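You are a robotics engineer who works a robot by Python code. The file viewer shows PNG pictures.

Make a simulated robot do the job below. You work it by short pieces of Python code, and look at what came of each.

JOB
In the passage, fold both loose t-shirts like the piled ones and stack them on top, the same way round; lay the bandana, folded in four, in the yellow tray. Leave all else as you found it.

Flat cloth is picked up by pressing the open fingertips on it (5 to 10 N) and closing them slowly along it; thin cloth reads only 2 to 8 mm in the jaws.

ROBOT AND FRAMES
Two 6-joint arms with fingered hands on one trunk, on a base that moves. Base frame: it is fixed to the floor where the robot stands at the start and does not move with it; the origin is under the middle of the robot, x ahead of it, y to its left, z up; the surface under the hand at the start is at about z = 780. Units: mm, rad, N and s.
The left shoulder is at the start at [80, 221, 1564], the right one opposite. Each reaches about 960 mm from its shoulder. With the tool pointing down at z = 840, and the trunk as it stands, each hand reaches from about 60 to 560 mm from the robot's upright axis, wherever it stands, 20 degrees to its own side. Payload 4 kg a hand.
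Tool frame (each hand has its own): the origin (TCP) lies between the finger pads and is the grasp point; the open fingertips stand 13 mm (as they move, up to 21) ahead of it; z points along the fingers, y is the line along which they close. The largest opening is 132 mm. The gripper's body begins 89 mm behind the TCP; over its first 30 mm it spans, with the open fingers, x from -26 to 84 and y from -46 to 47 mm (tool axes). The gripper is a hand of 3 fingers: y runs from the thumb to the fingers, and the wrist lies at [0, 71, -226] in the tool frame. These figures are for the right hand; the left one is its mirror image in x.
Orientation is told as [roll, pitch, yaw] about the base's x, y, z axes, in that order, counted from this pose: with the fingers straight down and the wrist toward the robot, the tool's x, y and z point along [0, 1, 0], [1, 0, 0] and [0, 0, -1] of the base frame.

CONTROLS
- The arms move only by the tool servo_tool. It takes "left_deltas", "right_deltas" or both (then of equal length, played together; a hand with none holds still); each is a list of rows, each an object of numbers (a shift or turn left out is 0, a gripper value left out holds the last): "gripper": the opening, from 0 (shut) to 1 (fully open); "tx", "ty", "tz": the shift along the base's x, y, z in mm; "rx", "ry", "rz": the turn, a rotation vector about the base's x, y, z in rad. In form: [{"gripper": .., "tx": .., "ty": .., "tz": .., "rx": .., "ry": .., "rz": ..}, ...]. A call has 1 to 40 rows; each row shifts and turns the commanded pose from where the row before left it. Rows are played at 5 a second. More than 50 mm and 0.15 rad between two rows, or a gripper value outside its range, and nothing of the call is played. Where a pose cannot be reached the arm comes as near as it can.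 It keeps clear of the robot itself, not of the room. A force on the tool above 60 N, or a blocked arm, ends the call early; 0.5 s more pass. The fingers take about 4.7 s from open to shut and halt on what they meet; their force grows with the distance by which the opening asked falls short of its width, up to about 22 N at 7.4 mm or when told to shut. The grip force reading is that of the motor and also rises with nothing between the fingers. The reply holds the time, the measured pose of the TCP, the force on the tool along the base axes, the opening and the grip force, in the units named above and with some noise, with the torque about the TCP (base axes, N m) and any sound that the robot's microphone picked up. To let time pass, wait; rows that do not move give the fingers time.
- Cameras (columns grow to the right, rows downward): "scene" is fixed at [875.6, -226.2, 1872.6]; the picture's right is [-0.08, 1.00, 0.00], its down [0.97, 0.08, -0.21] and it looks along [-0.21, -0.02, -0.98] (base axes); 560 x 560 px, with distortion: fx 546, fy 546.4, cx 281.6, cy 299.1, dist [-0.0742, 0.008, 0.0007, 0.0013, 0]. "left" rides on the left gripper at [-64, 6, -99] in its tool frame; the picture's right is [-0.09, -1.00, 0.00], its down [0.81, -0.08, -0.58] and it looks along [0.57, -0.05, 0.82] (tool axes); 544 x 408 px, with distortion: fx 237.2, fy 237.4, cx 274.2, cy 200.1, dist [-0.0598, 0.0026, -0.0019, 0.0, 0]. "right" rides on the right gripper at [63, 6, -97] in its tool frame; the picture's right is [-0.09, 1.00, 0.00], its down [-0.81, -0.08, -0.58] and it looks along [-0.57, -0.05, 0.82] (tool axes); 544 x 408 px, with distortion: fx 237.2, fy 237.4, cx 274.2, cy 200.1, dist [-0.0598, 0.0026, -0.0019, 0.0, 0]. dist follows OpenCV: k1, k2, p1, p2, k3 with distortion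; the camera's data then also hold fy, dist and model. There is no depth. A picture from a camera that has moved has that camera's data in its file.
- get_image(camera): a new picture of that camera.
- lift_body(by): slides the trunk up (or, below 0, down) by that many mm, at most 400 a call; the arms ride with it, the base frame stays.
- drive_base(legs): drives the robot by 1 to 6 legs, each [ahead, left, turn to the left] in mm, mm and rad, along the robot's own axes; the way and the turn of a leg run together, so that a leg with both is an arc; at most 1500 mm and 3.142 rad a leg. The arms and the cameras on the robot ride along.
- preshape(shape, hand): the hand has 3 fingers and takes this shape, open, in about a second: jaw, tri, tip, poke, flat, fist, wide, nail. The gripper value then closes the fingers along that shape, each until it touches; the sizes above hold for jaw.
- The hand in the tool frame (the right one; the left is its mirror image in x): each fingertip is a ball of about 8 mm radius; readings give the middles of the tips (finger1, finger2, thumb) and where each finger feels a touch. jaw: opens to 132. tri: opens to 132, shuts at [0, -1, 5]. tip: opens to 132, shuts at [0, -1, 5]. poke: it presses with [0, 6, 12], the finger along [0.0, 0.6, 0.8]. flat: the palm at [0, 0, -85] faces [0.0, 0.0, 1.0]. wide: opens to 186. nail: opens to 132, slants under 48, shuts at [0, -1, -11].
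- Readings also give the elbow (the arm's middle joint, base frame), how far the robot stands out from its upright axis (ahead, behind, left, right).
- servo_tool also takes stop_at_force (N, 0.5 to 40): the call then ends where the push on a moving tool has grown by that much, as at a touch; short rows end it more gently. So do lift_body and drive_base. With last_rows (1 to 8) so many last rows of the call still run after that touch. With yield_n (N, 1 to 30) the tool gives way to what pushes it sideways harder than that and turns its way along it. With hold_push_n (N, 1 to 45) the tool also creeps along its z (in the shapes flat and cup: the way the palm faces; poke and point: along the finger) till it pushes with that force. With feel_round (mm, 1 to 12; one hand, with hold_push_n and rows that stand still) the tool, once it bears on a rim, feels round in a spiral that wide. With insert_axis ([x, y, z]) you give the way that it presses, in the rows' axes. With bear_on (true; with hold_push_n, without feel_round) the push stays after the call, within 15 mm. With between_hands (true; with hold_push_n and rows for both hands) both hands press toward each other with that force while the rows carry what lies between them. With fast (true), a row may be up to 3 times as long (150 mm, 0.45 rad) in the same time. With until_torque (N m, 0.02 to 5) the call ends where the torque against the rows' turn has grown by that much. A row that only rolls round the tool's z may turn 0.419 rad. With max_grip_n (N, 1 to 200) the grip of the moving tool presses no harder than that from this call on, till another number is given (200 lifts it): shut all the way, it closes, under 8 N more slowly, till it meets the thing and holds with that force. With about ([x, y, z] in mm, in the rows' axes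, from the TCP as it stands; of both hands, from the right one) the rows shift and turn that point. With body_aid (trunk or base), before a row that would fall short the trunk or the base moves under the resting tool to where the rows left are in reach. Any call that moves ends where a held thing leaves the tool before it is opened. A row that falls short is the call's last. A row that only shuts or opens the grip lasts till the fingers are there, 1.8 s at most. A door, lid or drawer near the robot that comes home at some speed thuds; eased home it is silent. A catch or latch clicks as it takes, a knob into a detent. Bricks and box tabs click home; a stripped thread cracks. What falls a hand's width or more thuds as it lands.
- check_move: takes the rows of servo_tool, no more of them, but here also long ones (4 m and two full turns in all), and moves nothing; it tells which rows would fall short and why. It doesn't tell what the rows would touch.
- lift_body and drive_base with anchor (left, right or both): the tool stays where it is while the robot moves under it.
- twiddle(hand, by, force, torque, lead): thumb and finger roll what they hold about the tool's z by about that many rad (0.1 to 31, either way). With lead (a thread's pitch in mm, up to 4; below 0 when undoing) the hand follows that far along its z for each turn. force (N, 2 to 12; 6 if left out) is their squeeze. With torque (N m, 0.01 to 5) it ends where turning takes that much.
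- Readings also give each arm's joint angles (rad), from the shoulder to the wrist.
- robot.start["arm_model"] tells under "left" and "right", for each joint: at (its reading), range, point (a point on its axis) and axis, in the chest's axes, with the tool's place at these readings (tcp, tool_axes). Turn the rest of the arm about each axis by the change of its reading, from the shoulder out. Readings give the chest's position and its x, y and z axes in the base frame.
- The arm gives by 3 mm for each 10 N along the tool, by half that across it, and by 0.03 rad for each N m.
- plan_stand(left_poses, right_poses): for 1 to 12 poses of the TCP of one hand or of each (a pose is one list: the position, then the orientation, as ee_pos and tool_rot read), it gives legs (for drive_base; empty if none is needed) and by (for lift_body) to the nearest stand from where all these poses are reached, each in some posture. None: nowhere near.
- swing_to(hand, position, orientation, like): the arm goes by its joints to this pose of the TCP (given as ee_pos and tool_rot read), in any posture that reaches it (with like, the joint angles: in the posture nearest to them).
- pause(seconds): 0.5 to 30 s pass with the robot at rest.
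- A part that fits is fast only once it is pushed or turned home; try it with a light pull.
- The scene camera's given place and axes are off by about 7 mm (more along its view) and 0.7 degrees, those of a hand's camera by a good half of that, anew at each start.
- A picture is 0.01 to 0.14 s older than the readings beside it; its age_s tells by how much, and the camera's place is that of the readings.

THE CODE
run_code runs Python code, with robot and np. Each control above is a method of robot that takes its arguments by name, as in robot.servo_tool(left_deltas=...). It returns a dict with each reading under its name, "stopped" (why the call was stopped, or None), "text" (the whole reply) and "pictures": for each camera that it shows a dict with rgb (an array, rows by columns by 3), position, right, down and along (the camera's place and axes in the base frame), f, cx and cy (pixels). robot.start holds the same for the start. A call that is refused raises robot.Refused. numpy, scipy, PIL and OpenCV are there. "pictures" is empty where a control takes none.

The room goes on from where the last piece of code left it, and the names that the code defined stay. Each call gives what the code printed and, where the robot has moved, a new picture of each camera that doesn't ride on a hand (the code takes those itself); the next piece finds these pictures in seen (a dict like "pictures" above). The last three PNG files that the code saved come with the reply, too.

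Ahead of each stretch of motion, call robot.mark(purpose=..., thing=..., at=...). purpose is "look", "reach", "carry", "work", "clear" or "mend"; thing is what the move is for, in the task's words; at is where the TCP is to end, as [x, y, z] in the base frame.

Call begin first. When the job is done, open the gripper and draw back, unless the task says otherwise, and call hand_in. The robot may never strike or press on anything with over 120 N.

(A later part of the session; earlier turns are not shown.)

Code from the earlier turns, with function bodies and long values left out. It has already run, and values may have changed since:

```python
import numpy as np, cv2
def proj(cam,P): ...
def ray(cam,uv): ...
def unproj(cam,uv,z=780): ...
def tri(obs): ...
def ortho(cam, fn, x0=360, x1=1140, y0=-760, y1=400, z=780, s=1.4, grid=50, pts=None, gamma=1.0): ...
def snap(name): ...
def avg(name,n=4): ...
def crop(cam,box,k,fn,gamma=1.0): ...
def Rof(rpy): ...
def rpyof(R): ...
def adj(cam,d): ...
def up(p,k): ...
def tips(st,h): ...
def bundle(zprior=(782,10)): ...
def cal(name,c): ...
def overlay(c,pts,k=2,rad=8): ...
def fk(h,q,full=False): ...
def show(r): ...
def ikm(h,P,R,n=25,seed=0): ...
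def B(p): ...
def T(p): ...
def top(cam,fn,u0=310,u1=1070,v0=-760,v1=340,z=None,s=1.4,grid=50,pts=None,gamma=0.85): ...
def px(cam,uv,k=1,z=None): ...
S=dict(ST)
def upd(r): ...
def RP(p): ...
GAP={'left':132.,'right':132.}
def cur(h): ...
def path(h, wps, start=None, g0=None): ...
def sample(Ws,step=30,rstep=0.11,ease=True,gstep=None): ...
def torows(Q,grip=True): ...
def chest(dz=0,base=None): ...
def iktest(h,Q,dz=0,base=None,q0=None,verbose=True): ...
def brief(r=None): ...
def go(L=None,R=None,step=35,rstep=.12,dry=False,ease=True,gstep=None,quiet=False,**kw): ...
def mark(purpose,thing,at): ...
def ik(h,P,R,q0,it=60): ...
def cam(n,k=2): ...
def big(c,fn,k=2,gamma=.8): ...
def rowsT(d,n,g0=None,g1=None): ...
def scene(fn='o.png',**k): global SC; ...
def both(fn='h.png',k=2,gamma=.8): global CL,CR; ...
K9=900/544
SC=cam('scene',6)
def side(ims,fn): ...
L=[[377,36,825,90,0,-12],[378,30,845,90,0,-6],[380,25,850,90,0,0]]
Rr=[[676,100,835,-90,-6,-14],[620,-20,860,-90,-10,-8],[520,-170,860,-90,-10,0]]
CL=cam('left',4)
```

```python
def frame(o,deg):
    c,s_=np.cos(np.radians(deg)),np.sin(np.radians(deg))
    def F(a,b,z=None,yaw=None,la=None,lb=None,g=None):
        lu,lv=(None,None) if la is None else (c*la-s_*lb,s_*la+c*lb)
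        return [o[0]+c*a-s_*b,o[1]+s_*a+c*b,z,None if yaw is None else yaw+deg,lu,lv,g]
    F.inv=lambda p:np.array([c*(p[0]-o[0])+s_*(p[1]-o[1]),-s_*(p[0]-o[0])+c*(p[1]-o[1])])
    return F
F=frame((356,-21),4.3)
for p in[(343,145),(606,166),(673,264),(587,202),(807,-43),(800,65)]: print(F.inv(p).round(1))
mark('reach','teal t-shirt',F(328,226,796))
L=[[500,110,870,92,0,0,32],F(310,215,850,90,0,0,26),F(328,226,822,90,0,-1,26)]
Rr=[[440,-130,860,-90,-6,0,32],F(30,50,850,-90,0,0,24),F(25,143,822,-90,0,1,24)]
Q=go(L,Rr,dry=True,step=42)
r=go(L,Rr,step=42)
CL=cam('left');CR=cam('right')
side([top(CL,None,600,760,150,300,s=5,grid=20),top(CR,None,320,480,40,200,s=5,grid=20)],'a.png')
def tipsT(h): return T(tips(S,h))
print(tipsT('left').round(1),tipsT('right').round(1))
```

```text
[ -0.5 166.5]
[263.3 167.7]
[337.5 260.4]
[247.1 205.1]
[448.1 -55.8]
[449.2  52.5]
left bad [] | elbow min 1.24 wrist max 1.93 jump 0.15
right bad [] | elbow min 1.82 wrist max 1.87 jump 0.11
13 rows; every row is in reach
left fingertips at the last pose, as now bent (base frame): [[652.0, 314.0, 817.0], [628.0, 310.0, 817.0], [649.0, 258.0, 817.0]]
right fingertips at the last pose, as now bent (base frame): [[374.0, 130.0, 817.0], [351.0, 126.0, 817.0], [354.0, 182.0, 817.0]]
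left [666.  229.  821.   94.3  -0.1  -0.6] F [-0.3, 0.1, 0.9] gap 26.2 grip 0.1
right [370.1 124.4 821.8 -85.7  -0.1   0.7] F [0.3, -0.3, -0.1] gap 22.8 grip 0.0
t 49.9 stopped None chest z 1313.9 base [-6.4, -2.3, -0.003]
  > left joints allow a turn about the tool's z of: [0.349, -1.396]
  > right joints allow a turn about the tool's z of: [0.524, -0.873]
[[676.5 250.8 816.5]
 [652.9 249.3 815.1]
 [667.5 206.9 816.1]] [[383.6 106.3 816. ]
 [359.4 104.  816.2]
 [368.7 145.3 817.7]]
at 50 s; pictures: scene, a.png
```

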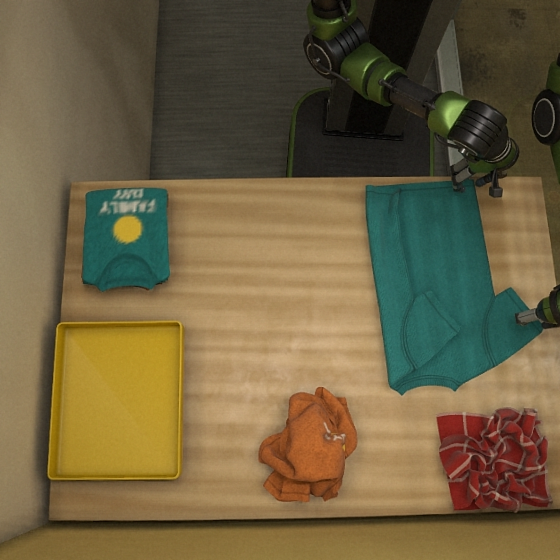

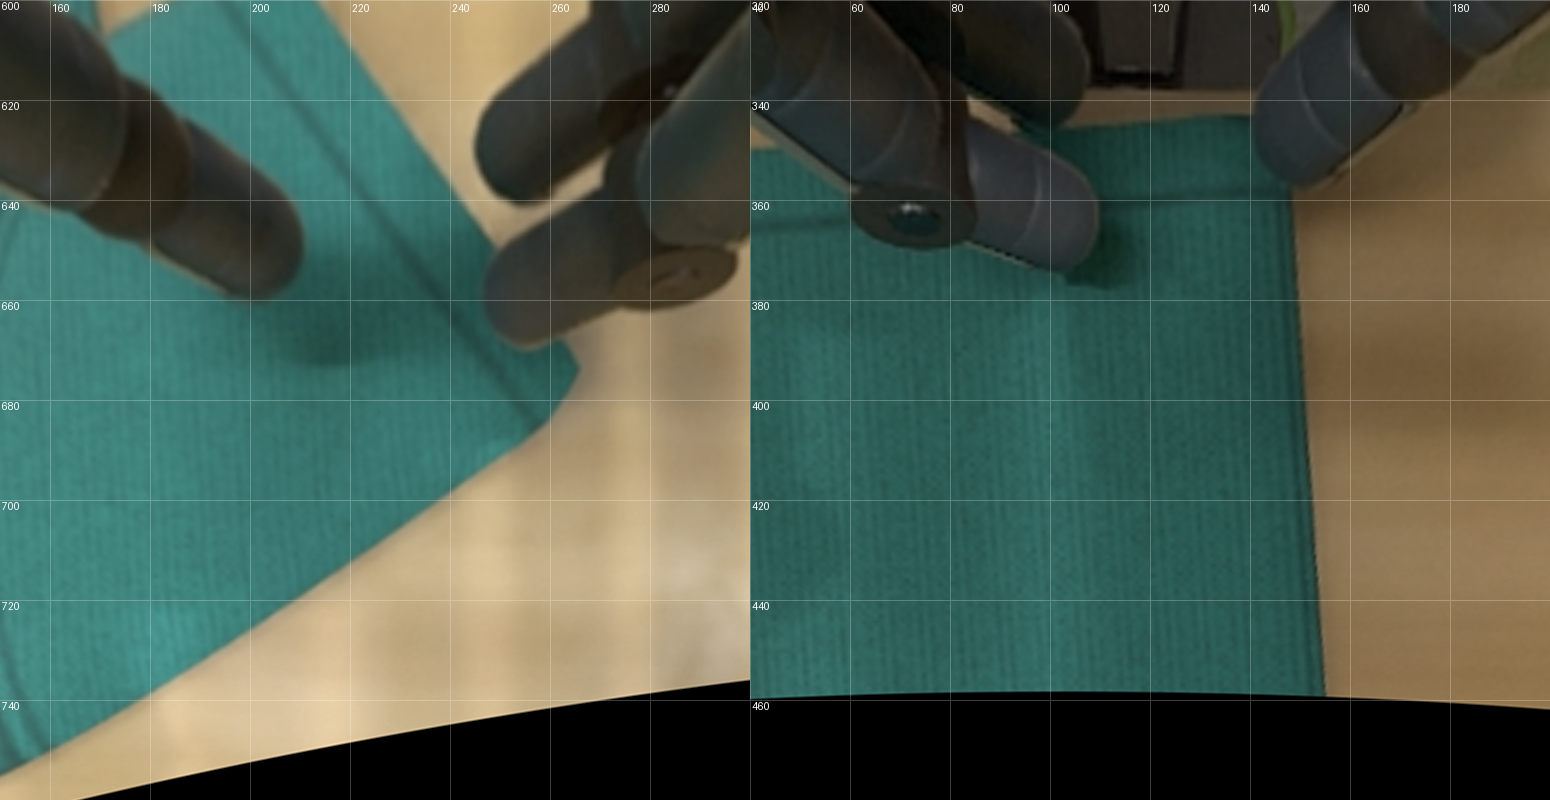

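```python
def pinch(shift,f=7,n=8,press=6):
    # shift: {hand:(du,dv)} while the fingers close
    r=upd(robot.servo_tool(**{h+'_deltas':[{}]*press for h in shift},hold_push_n=f))
    print('pressed',{h:(cur(h)[2].round(1),S[h+'_contact_force']) for h in shift})
    r=upd(robot.servo_tool(**{h+'_deltas':rowsT([d[0],d[1],0],n,GAP[h],0)+[{}]*2 for h,d in shift.items()},hold_push_n=f))
    for h in shift: GAP[h]=0
    brief();return r
r=go([F(328,226,799,90,0,-1)],[F(25,142,799,-90,0,1.5)],step=15,quiet=True)
d=np.array([np.sin(np.radians(4.3)),-np.cos(np.radians(4.3))])
r=pinch({'left':d*18,'right':d*17})
mark('work','teal t-shirt',F(328,-10,812))
L=[F(328,200,835,90,0,0),F(328,160,878,90,0,-3),F(328,98,902,90,-6,-10)]
Rr=[F(25,124,812,-90,0,0),F(25,114,828,-90,0,-3),F(25,94,838,-90,0,-8)]
Q=go(L,Rr,dry=True,step=22)
r=go(L,Rr,step=22)
scene(u0=310,u1=900,v0=-350,v1=340,s=2)
both()
```

```text
pressed {'left': (np.float64(795.8), [-0.7, -0.7, 6.2]), 'right': (np.float64(795.7), [-0.3, 0.7, 6.7])}
left [667.7 212.2 792.2  94.2  -0.1  -1.1] F [0.0, 2.1, 6.5] gap 5.1 grip 22.5
right [371.5 105.  792.5 -85.7  -0.4   1.7] F [-1.1, 2.0, 6.2] gap 8.5 grip 21.8
t 55.7 stopped None chest z 1313.9 base [-6.4, -2.3, -0.003]
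left bad [] | elbow min 1.17 wrist max 1.83 jump 0.05
right bad [] | elbow min 1.80 wrist max 1.55 jump 0.03
10 rows; every row is in reach
left fingertips at the last pose, as now bent (base frame): [[676.0, 164.0, 899.0], [652.0, 161.0, 897.0], [665.0, 158.0, 900.0]]
right fingertips at the last pose, as now bent (base frame): [[378.0, 103.0, 832.0], [355.0, 98.0, 832.0], [365.0, 112.0, 836.0]]
left [669.  187.3 853.   94.3   0.5  -0.9] F [-0.4, 0.0, 0.3] gap 0.0 grip 7.4
right [372.1 100.5 817.4 -85.7   0.2  -1. ] F [-0.2, 0.4, -0.7] gap 7.1 grip 21.9
t 57.2 stopped stopped in row 5 (left hand): the held thing left the tool; the commanded pose is now the measured one chest z 1313.8 base [-6.4, -2.3, -0.003]
  > left joints allow a turn about the tool's z of: [0.349, -1.222]
  > right joints allow a turn about the tool's z of: [0.698, -0.698]
  > stopped in row 5 (left hand): the held thing left the tool; the commanded pose is now the measured one
at 57 s; pictures: scene, o.png, h.png
```

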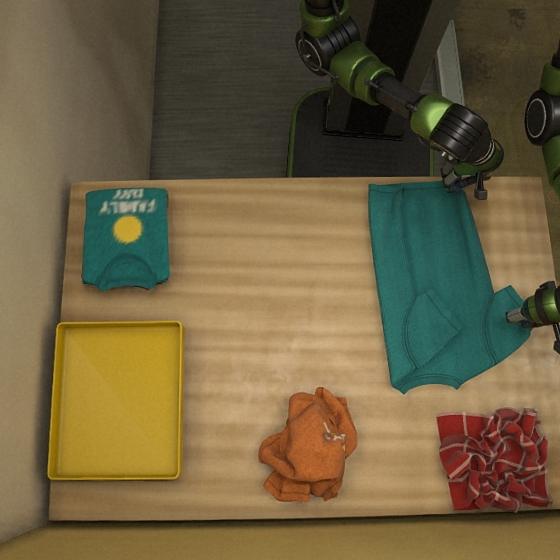

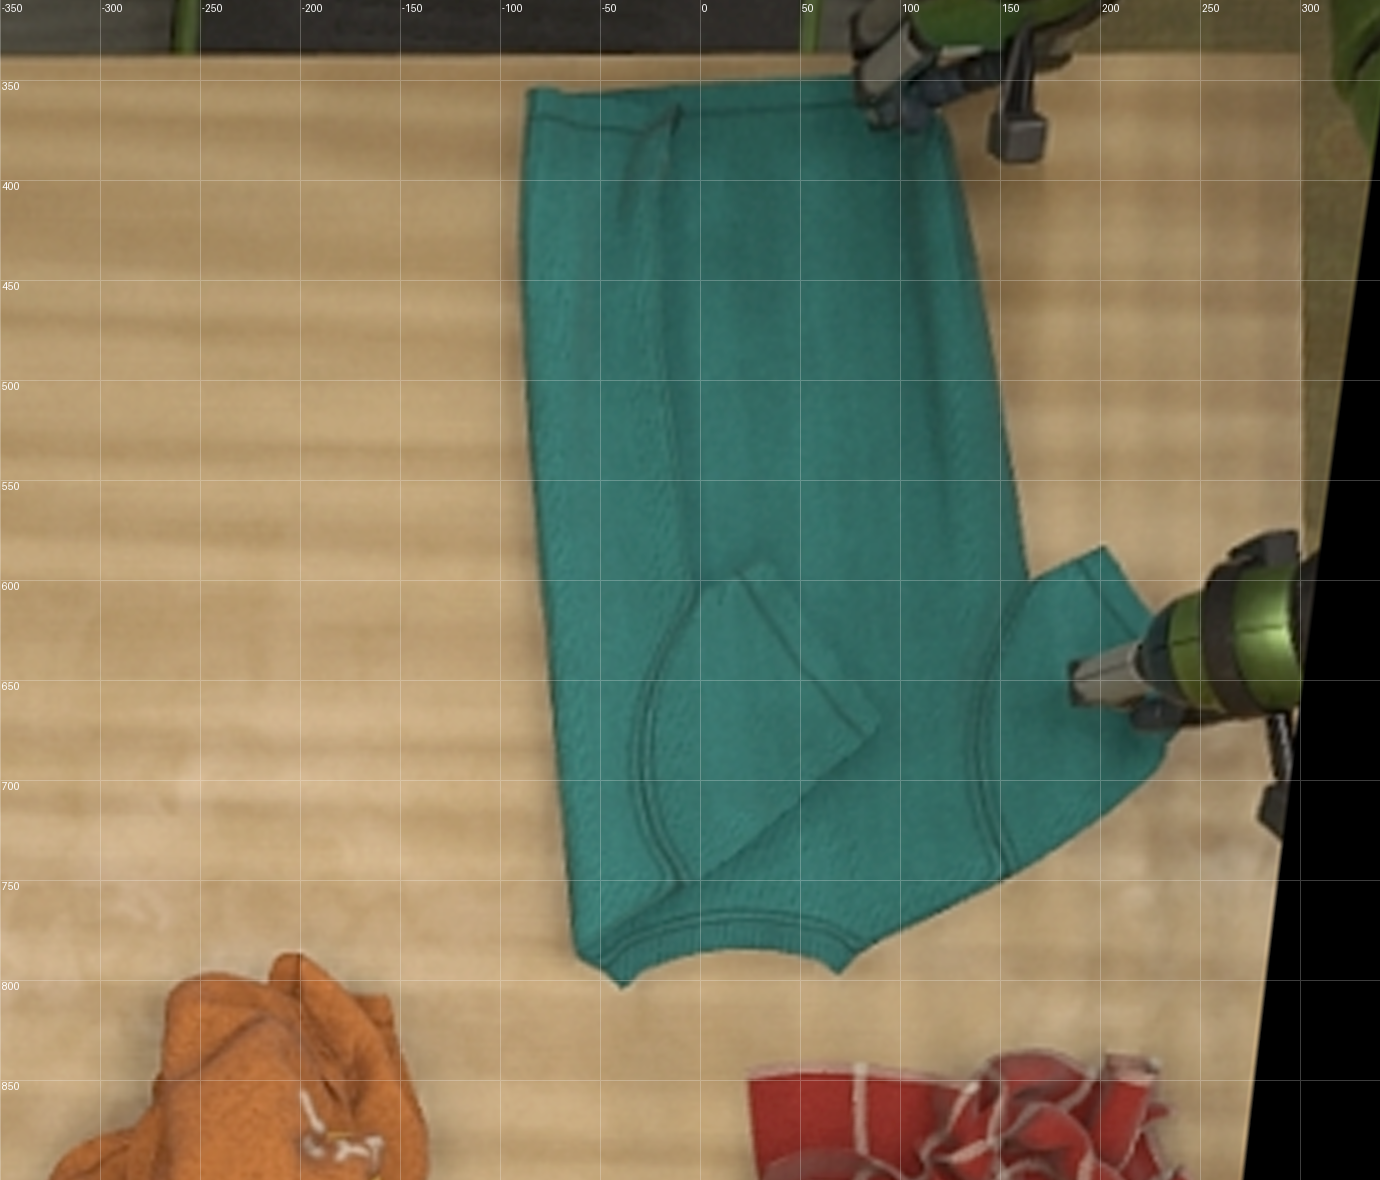

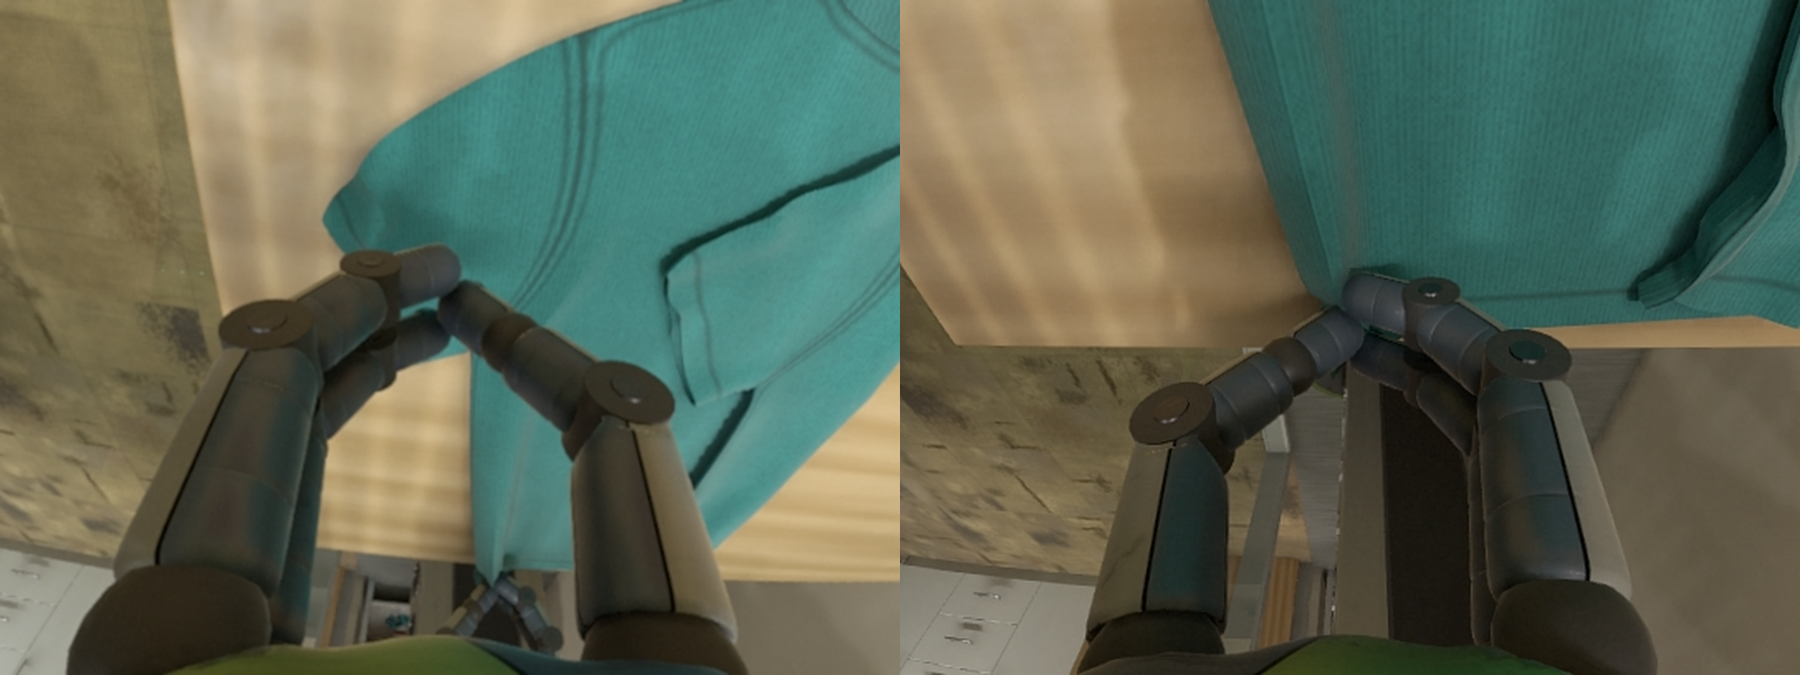

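```python
side([top(CL,None,560,780,130,300,s=4.5,grid=20,z=785),top(SC,None,560,780,130,300,s=4.5,grid=20,z=785)],'a.png')
print(px(CL,(323,218),K9,785))
```

```text
[665.06  247.248 785.   ]
at 57 s; pictures: a.png
```

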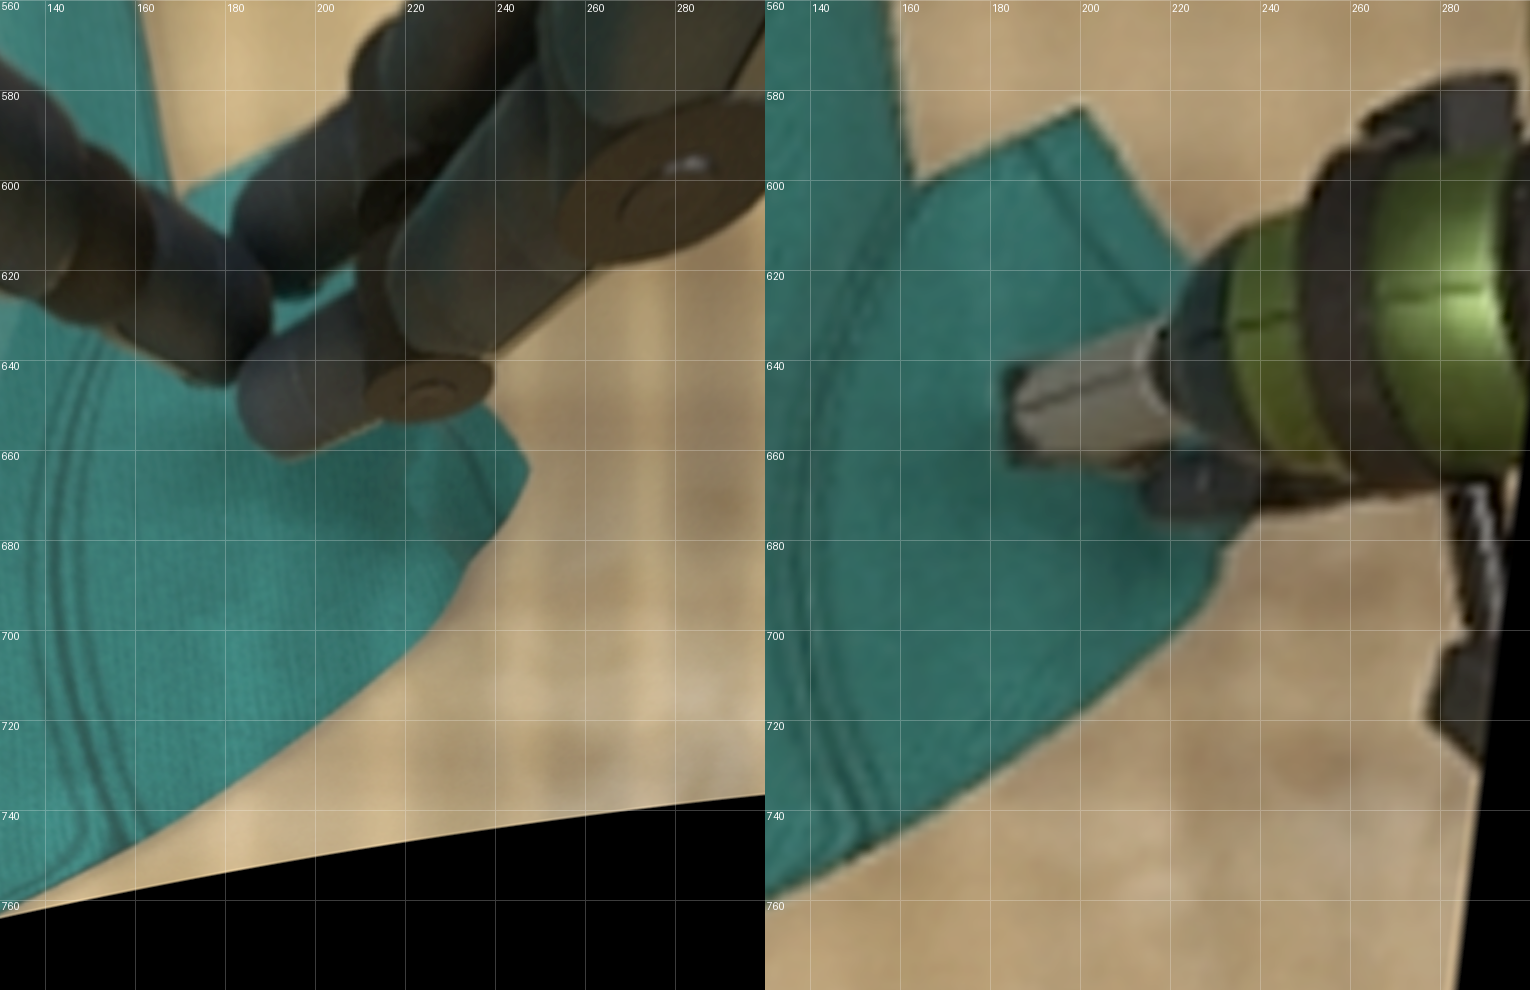

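```python
F=frame((354,-14),3.7)
mark('mend','teal t-shirt',[661,213,796])
GAP['left']=0
r=go([[662,208,828,93.7,0,0,30],[661,213,812,93.7,0,-1,33],[661,213,799,93.7,0,-1,33]],None,step=20,quiet=True)
r=pinch({'left':d*19})
print(F.inv(cur('left')),F.inv(cur('right')))
mark('work','teal t-shirt',F(322,0,812))
r=go([F(321,182,835,90,0,0),F(321,168,855,90,0,-1)],None,step=18)
both()
```

```text
pressed {'left': (np.float64(795.5), [-0.9, -0.1, 6.4])}
left [662.5 195.2 793.1  93.8  -0.2  -1.1] F [-0.8, 2.0, 8.4] gap 8.8 grip 21.4
right [372.  100.6 817.2 -85.7   0.2  -0.9] F [-0.1, 0.6, -0.6] gap 7.1 grip 21.7
t 63.9 stopped None chest z 1313.9 base [-6.4, -2.3, -0.003]
[321.356 188.881] [ 25.31  113.199]
left [663.6 174.3 851.9  93.8   0.4  -0.7] F [-0.2, 0.1, 0.1] gap 7.8 grip 22.6
right [372.3 100.7 817.1 -85.7   0.2  -0.9] F [-0.1, 0.3, -0.6] gap 7.1 grip 22.0
t 65.6 stopped None chest z 1313.8 base [-6.4, -2.3, -0.003]
  > left joints allow a turn about the tool's z of: [0.349, -1.222]
at 68 s; pictures: scene, h.png
```

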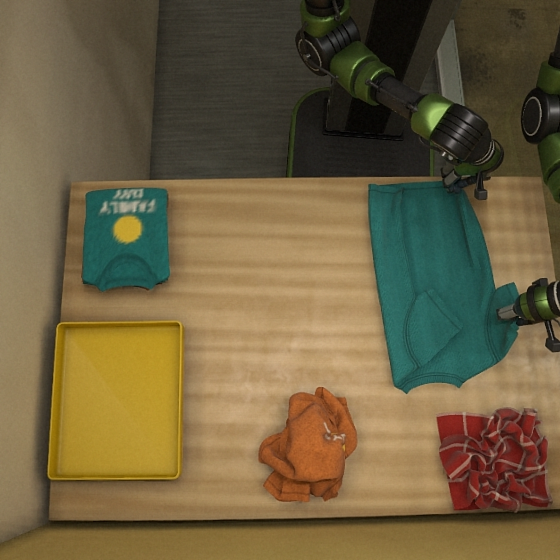

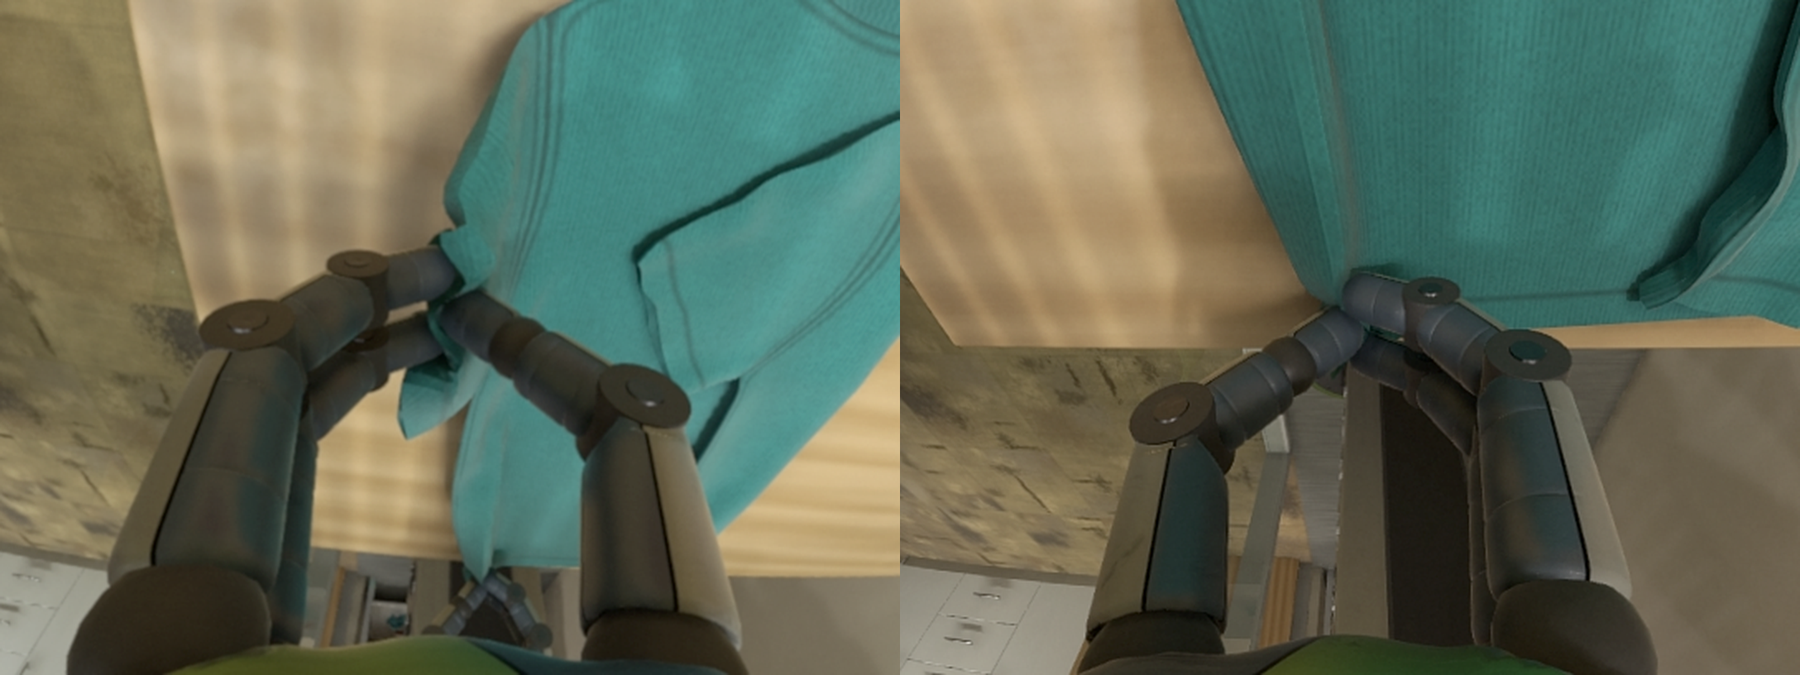

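```python
L=[F(321,135,878,90,0,-4),F(321,88,888,90,-3,-10),F(321,38,862,90,-6,-20),F(321,8,822,90,-8,-28)]
Rr=[F(25,106,826,-90,0,-3),F(25,92,832,-90,0,-8),F(25,74,823,-90,0,-16),F(25,63,808,-90,0,-24)]
Q=go(L,Rr,dry=True,step=22)
r=go(L,Rr,step=22)
def fpts(F,L): return [F(a,b)[:2] for a,b in L]
scene(u0=310,u1=900,v0=-350,v1=340,s=2,pts=fpts(F,[(a,b) for a in range(0,451,50) for b in(-79,92)]))
both()
pts=fpts(F,[(a,b) for a in range(0,451,20) for b in(-79,92)])
side([top(CL,None,560,820,-20,180,s=3.5,grid=20,z=785,pts=pts),top(CR,None,320,520,-20,180,s=3.5,grid=20,z=785,pts=pts)],'a.png')
```

```text
left bad [] | elbow min 1.09 wrist max 1.82 jump 0.09
right bad [] | elbow min 1.87 wrist max 1.53 jump 0.07
11 rows; every row is in reach
left fingertips at the last pose, as now bent (base frame): [[681.0, 81.0, 825.0], [657.0, 78.0, 821.0], [671.0, 67.0, 819.0]]
right fingertips at the last pose, as now bent (base frame): [[381.0, 80.0, 803.0], [358.0, 76.0, 804.0], [368.0, 87.0, 810.0]]
left [673.4  13.5 822.2  93.7  -6.3 -28.6] F [0.2, 0.3, 1.6] gap 7.8 grip 21.8
right [374.5  50.3 809.  -86.4   1.5 -24. ] F [0.2, -0.4, 0.4] gap 7.1 grip 21.7
t 74.7 stopped None chest z 1313.8 base [-6.4, -2.3, -0.003]
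  > left joints allow a turn about the tool's z of: [1.047, -0.873]
  > right joints allow a turn about the tool's z of: [0.873, -0.873]
at 75 s; pictures: scene, o.png, h.png, a.png
```

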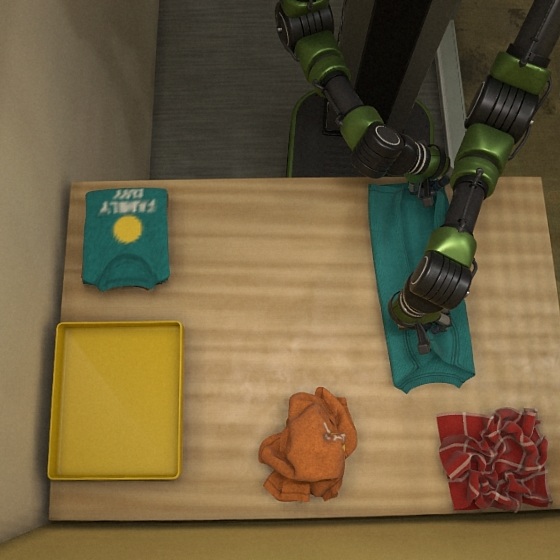

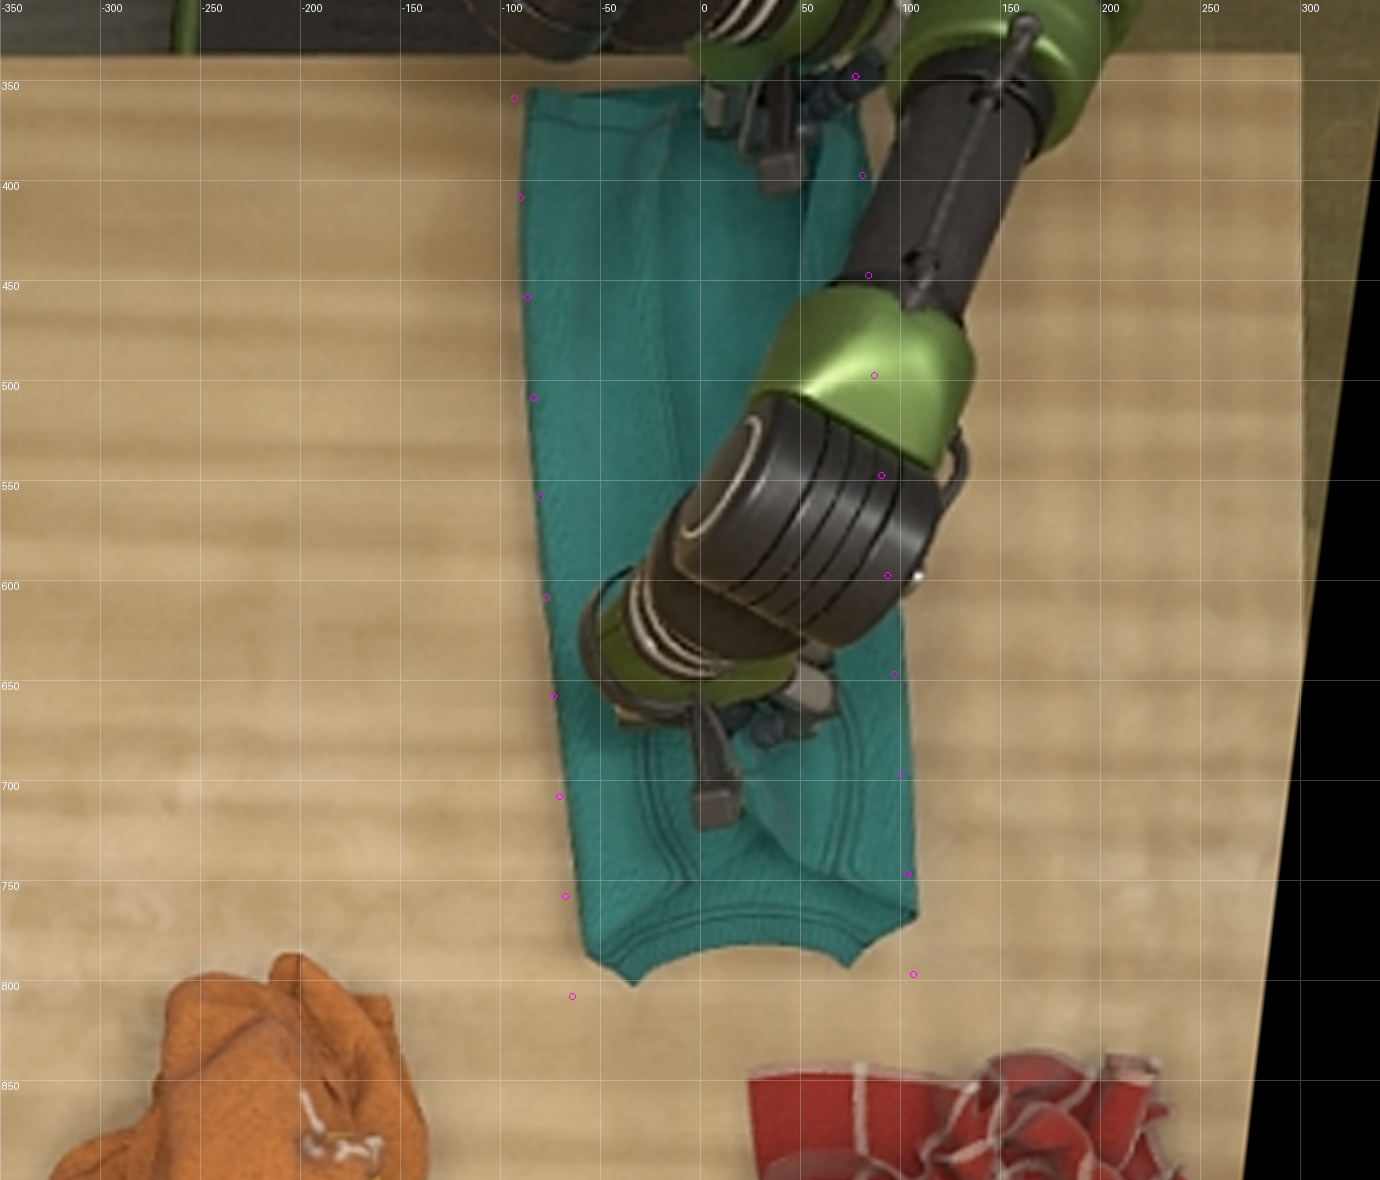

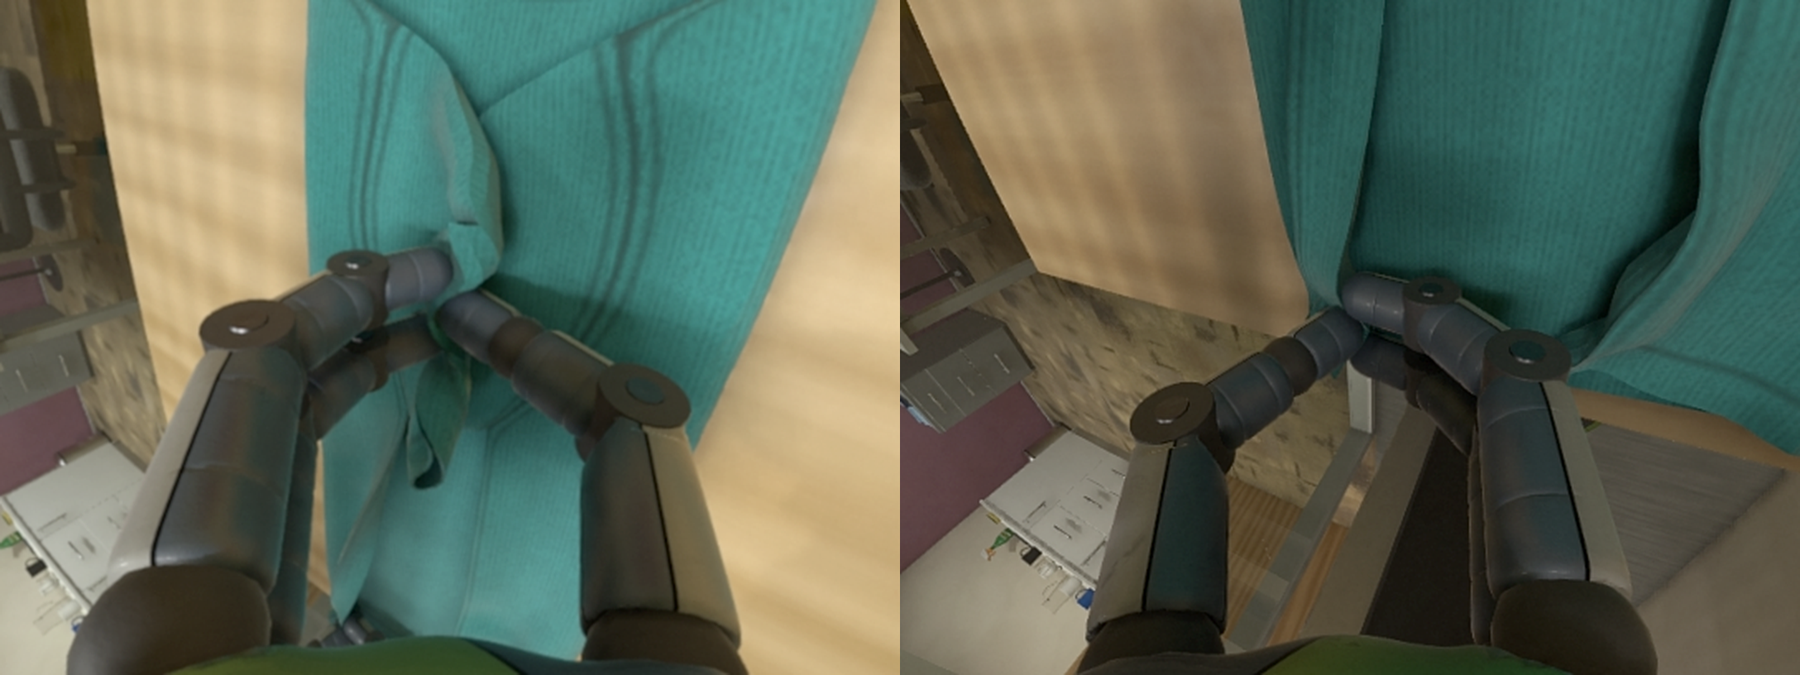

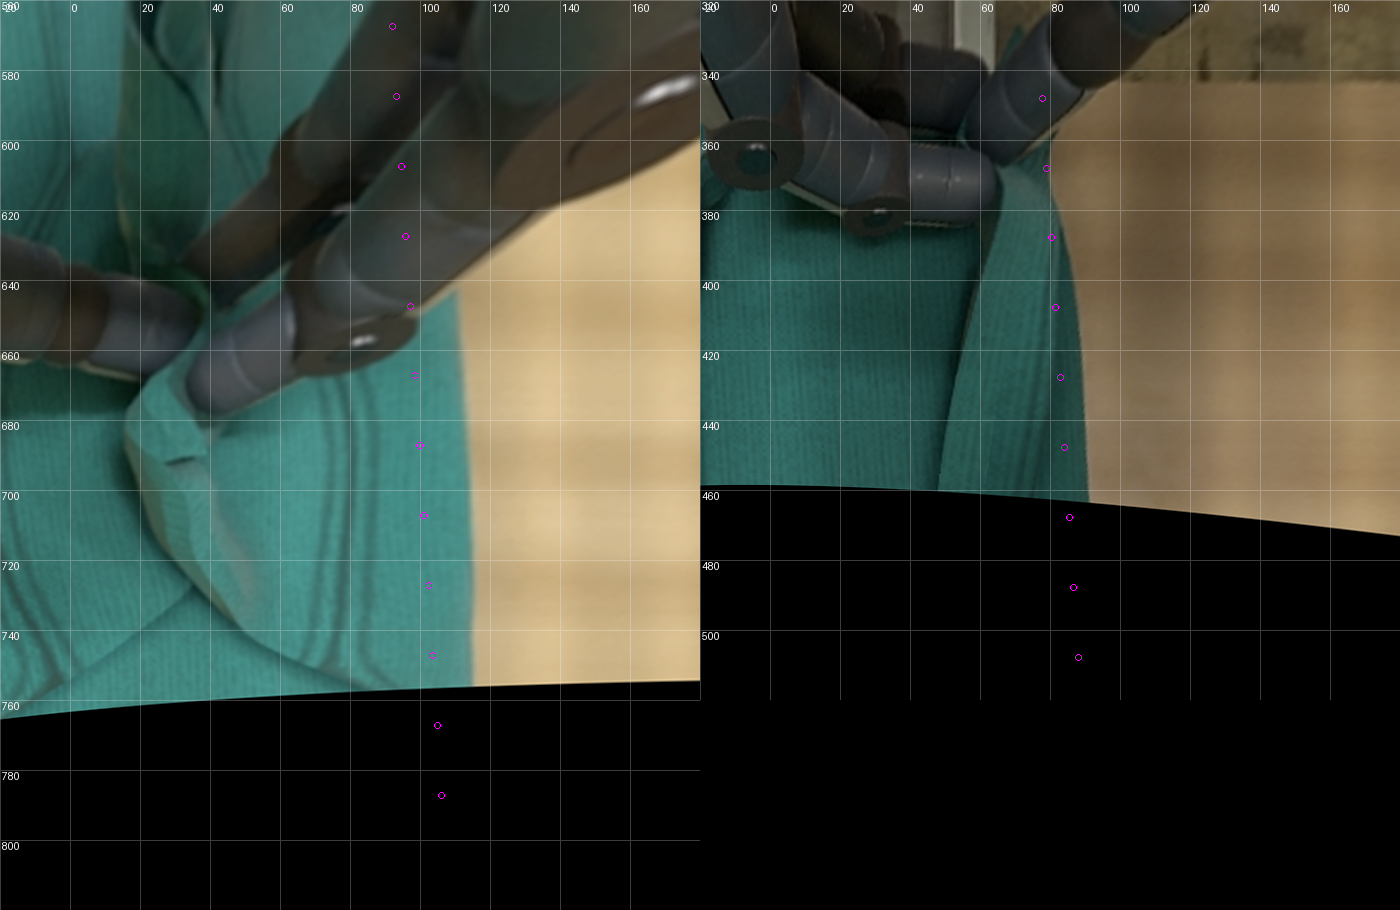

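```python
mark('work','teal t-shirt',F(320,-95,812))
L=[F(321,4,813,90,-4,-14,6),F(321,8,810,90,-2,0,32),F(320,4,812.5,90,-2,14,38)]
Rr=[F(25,62,807,-90,0,-12,5),F(25,62,807,-90,0,0,22),F(27,56,810,-90,0,12,24)]
L2=[F(320,-95,812.5,90,-2,14,38)];Rr2=[F(32,8,810,-90,0,12,24)]
Q=go(L+L2,Rr+Rr2,dry=True,step=16)
r=go(L,Rr,step=16,quiet=True)
both('h1.png')
r=go(L2,Rr2,step=14)
scene(u0=310,u1=900,v0=-350,v1=340,s=2)
both()
```

```text
left bad [] | elbow min 1.01 wrist max 1.52 jump 0.14
right bad [] | elbow min 1.89 wrist max 1.74 jump 0.10
18 rows; every row is in reach
left fingertips at the last pose, as now bent (base frame): [[696.0, -20.0, 808.0], [672.0, -25.0, 807.0], [685.0, -35.0, 814.0]]
right fingertips at the last pose, as now bent (base frame): [[397.0, 25.0, 808.0], [374.0, 21.0, 808.0], [384.0, 34.0, 808.0]]
left [679.5 -89.  812.5  93.6  -3.   13.7] F [0.5, -0.2, 0.5] gap 37.4 grip 0.0
right [384.9  -4.  810.2 -85.9  -0.7  11.9] F [0.0, 1.0, -0.5] gap 23.5 grip 0.1
t 80.5 stopped None chest z 1313.9 base [-6.4, -2.3, -0.003]
  > left joints allow a turn about the tool's z of: [1.047, -0.698]
  > right joints allow a turn about the tool's z of: [0.873, -0.349]
at 81 s; pictures: scene, h1.png, o.png, h.png
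```

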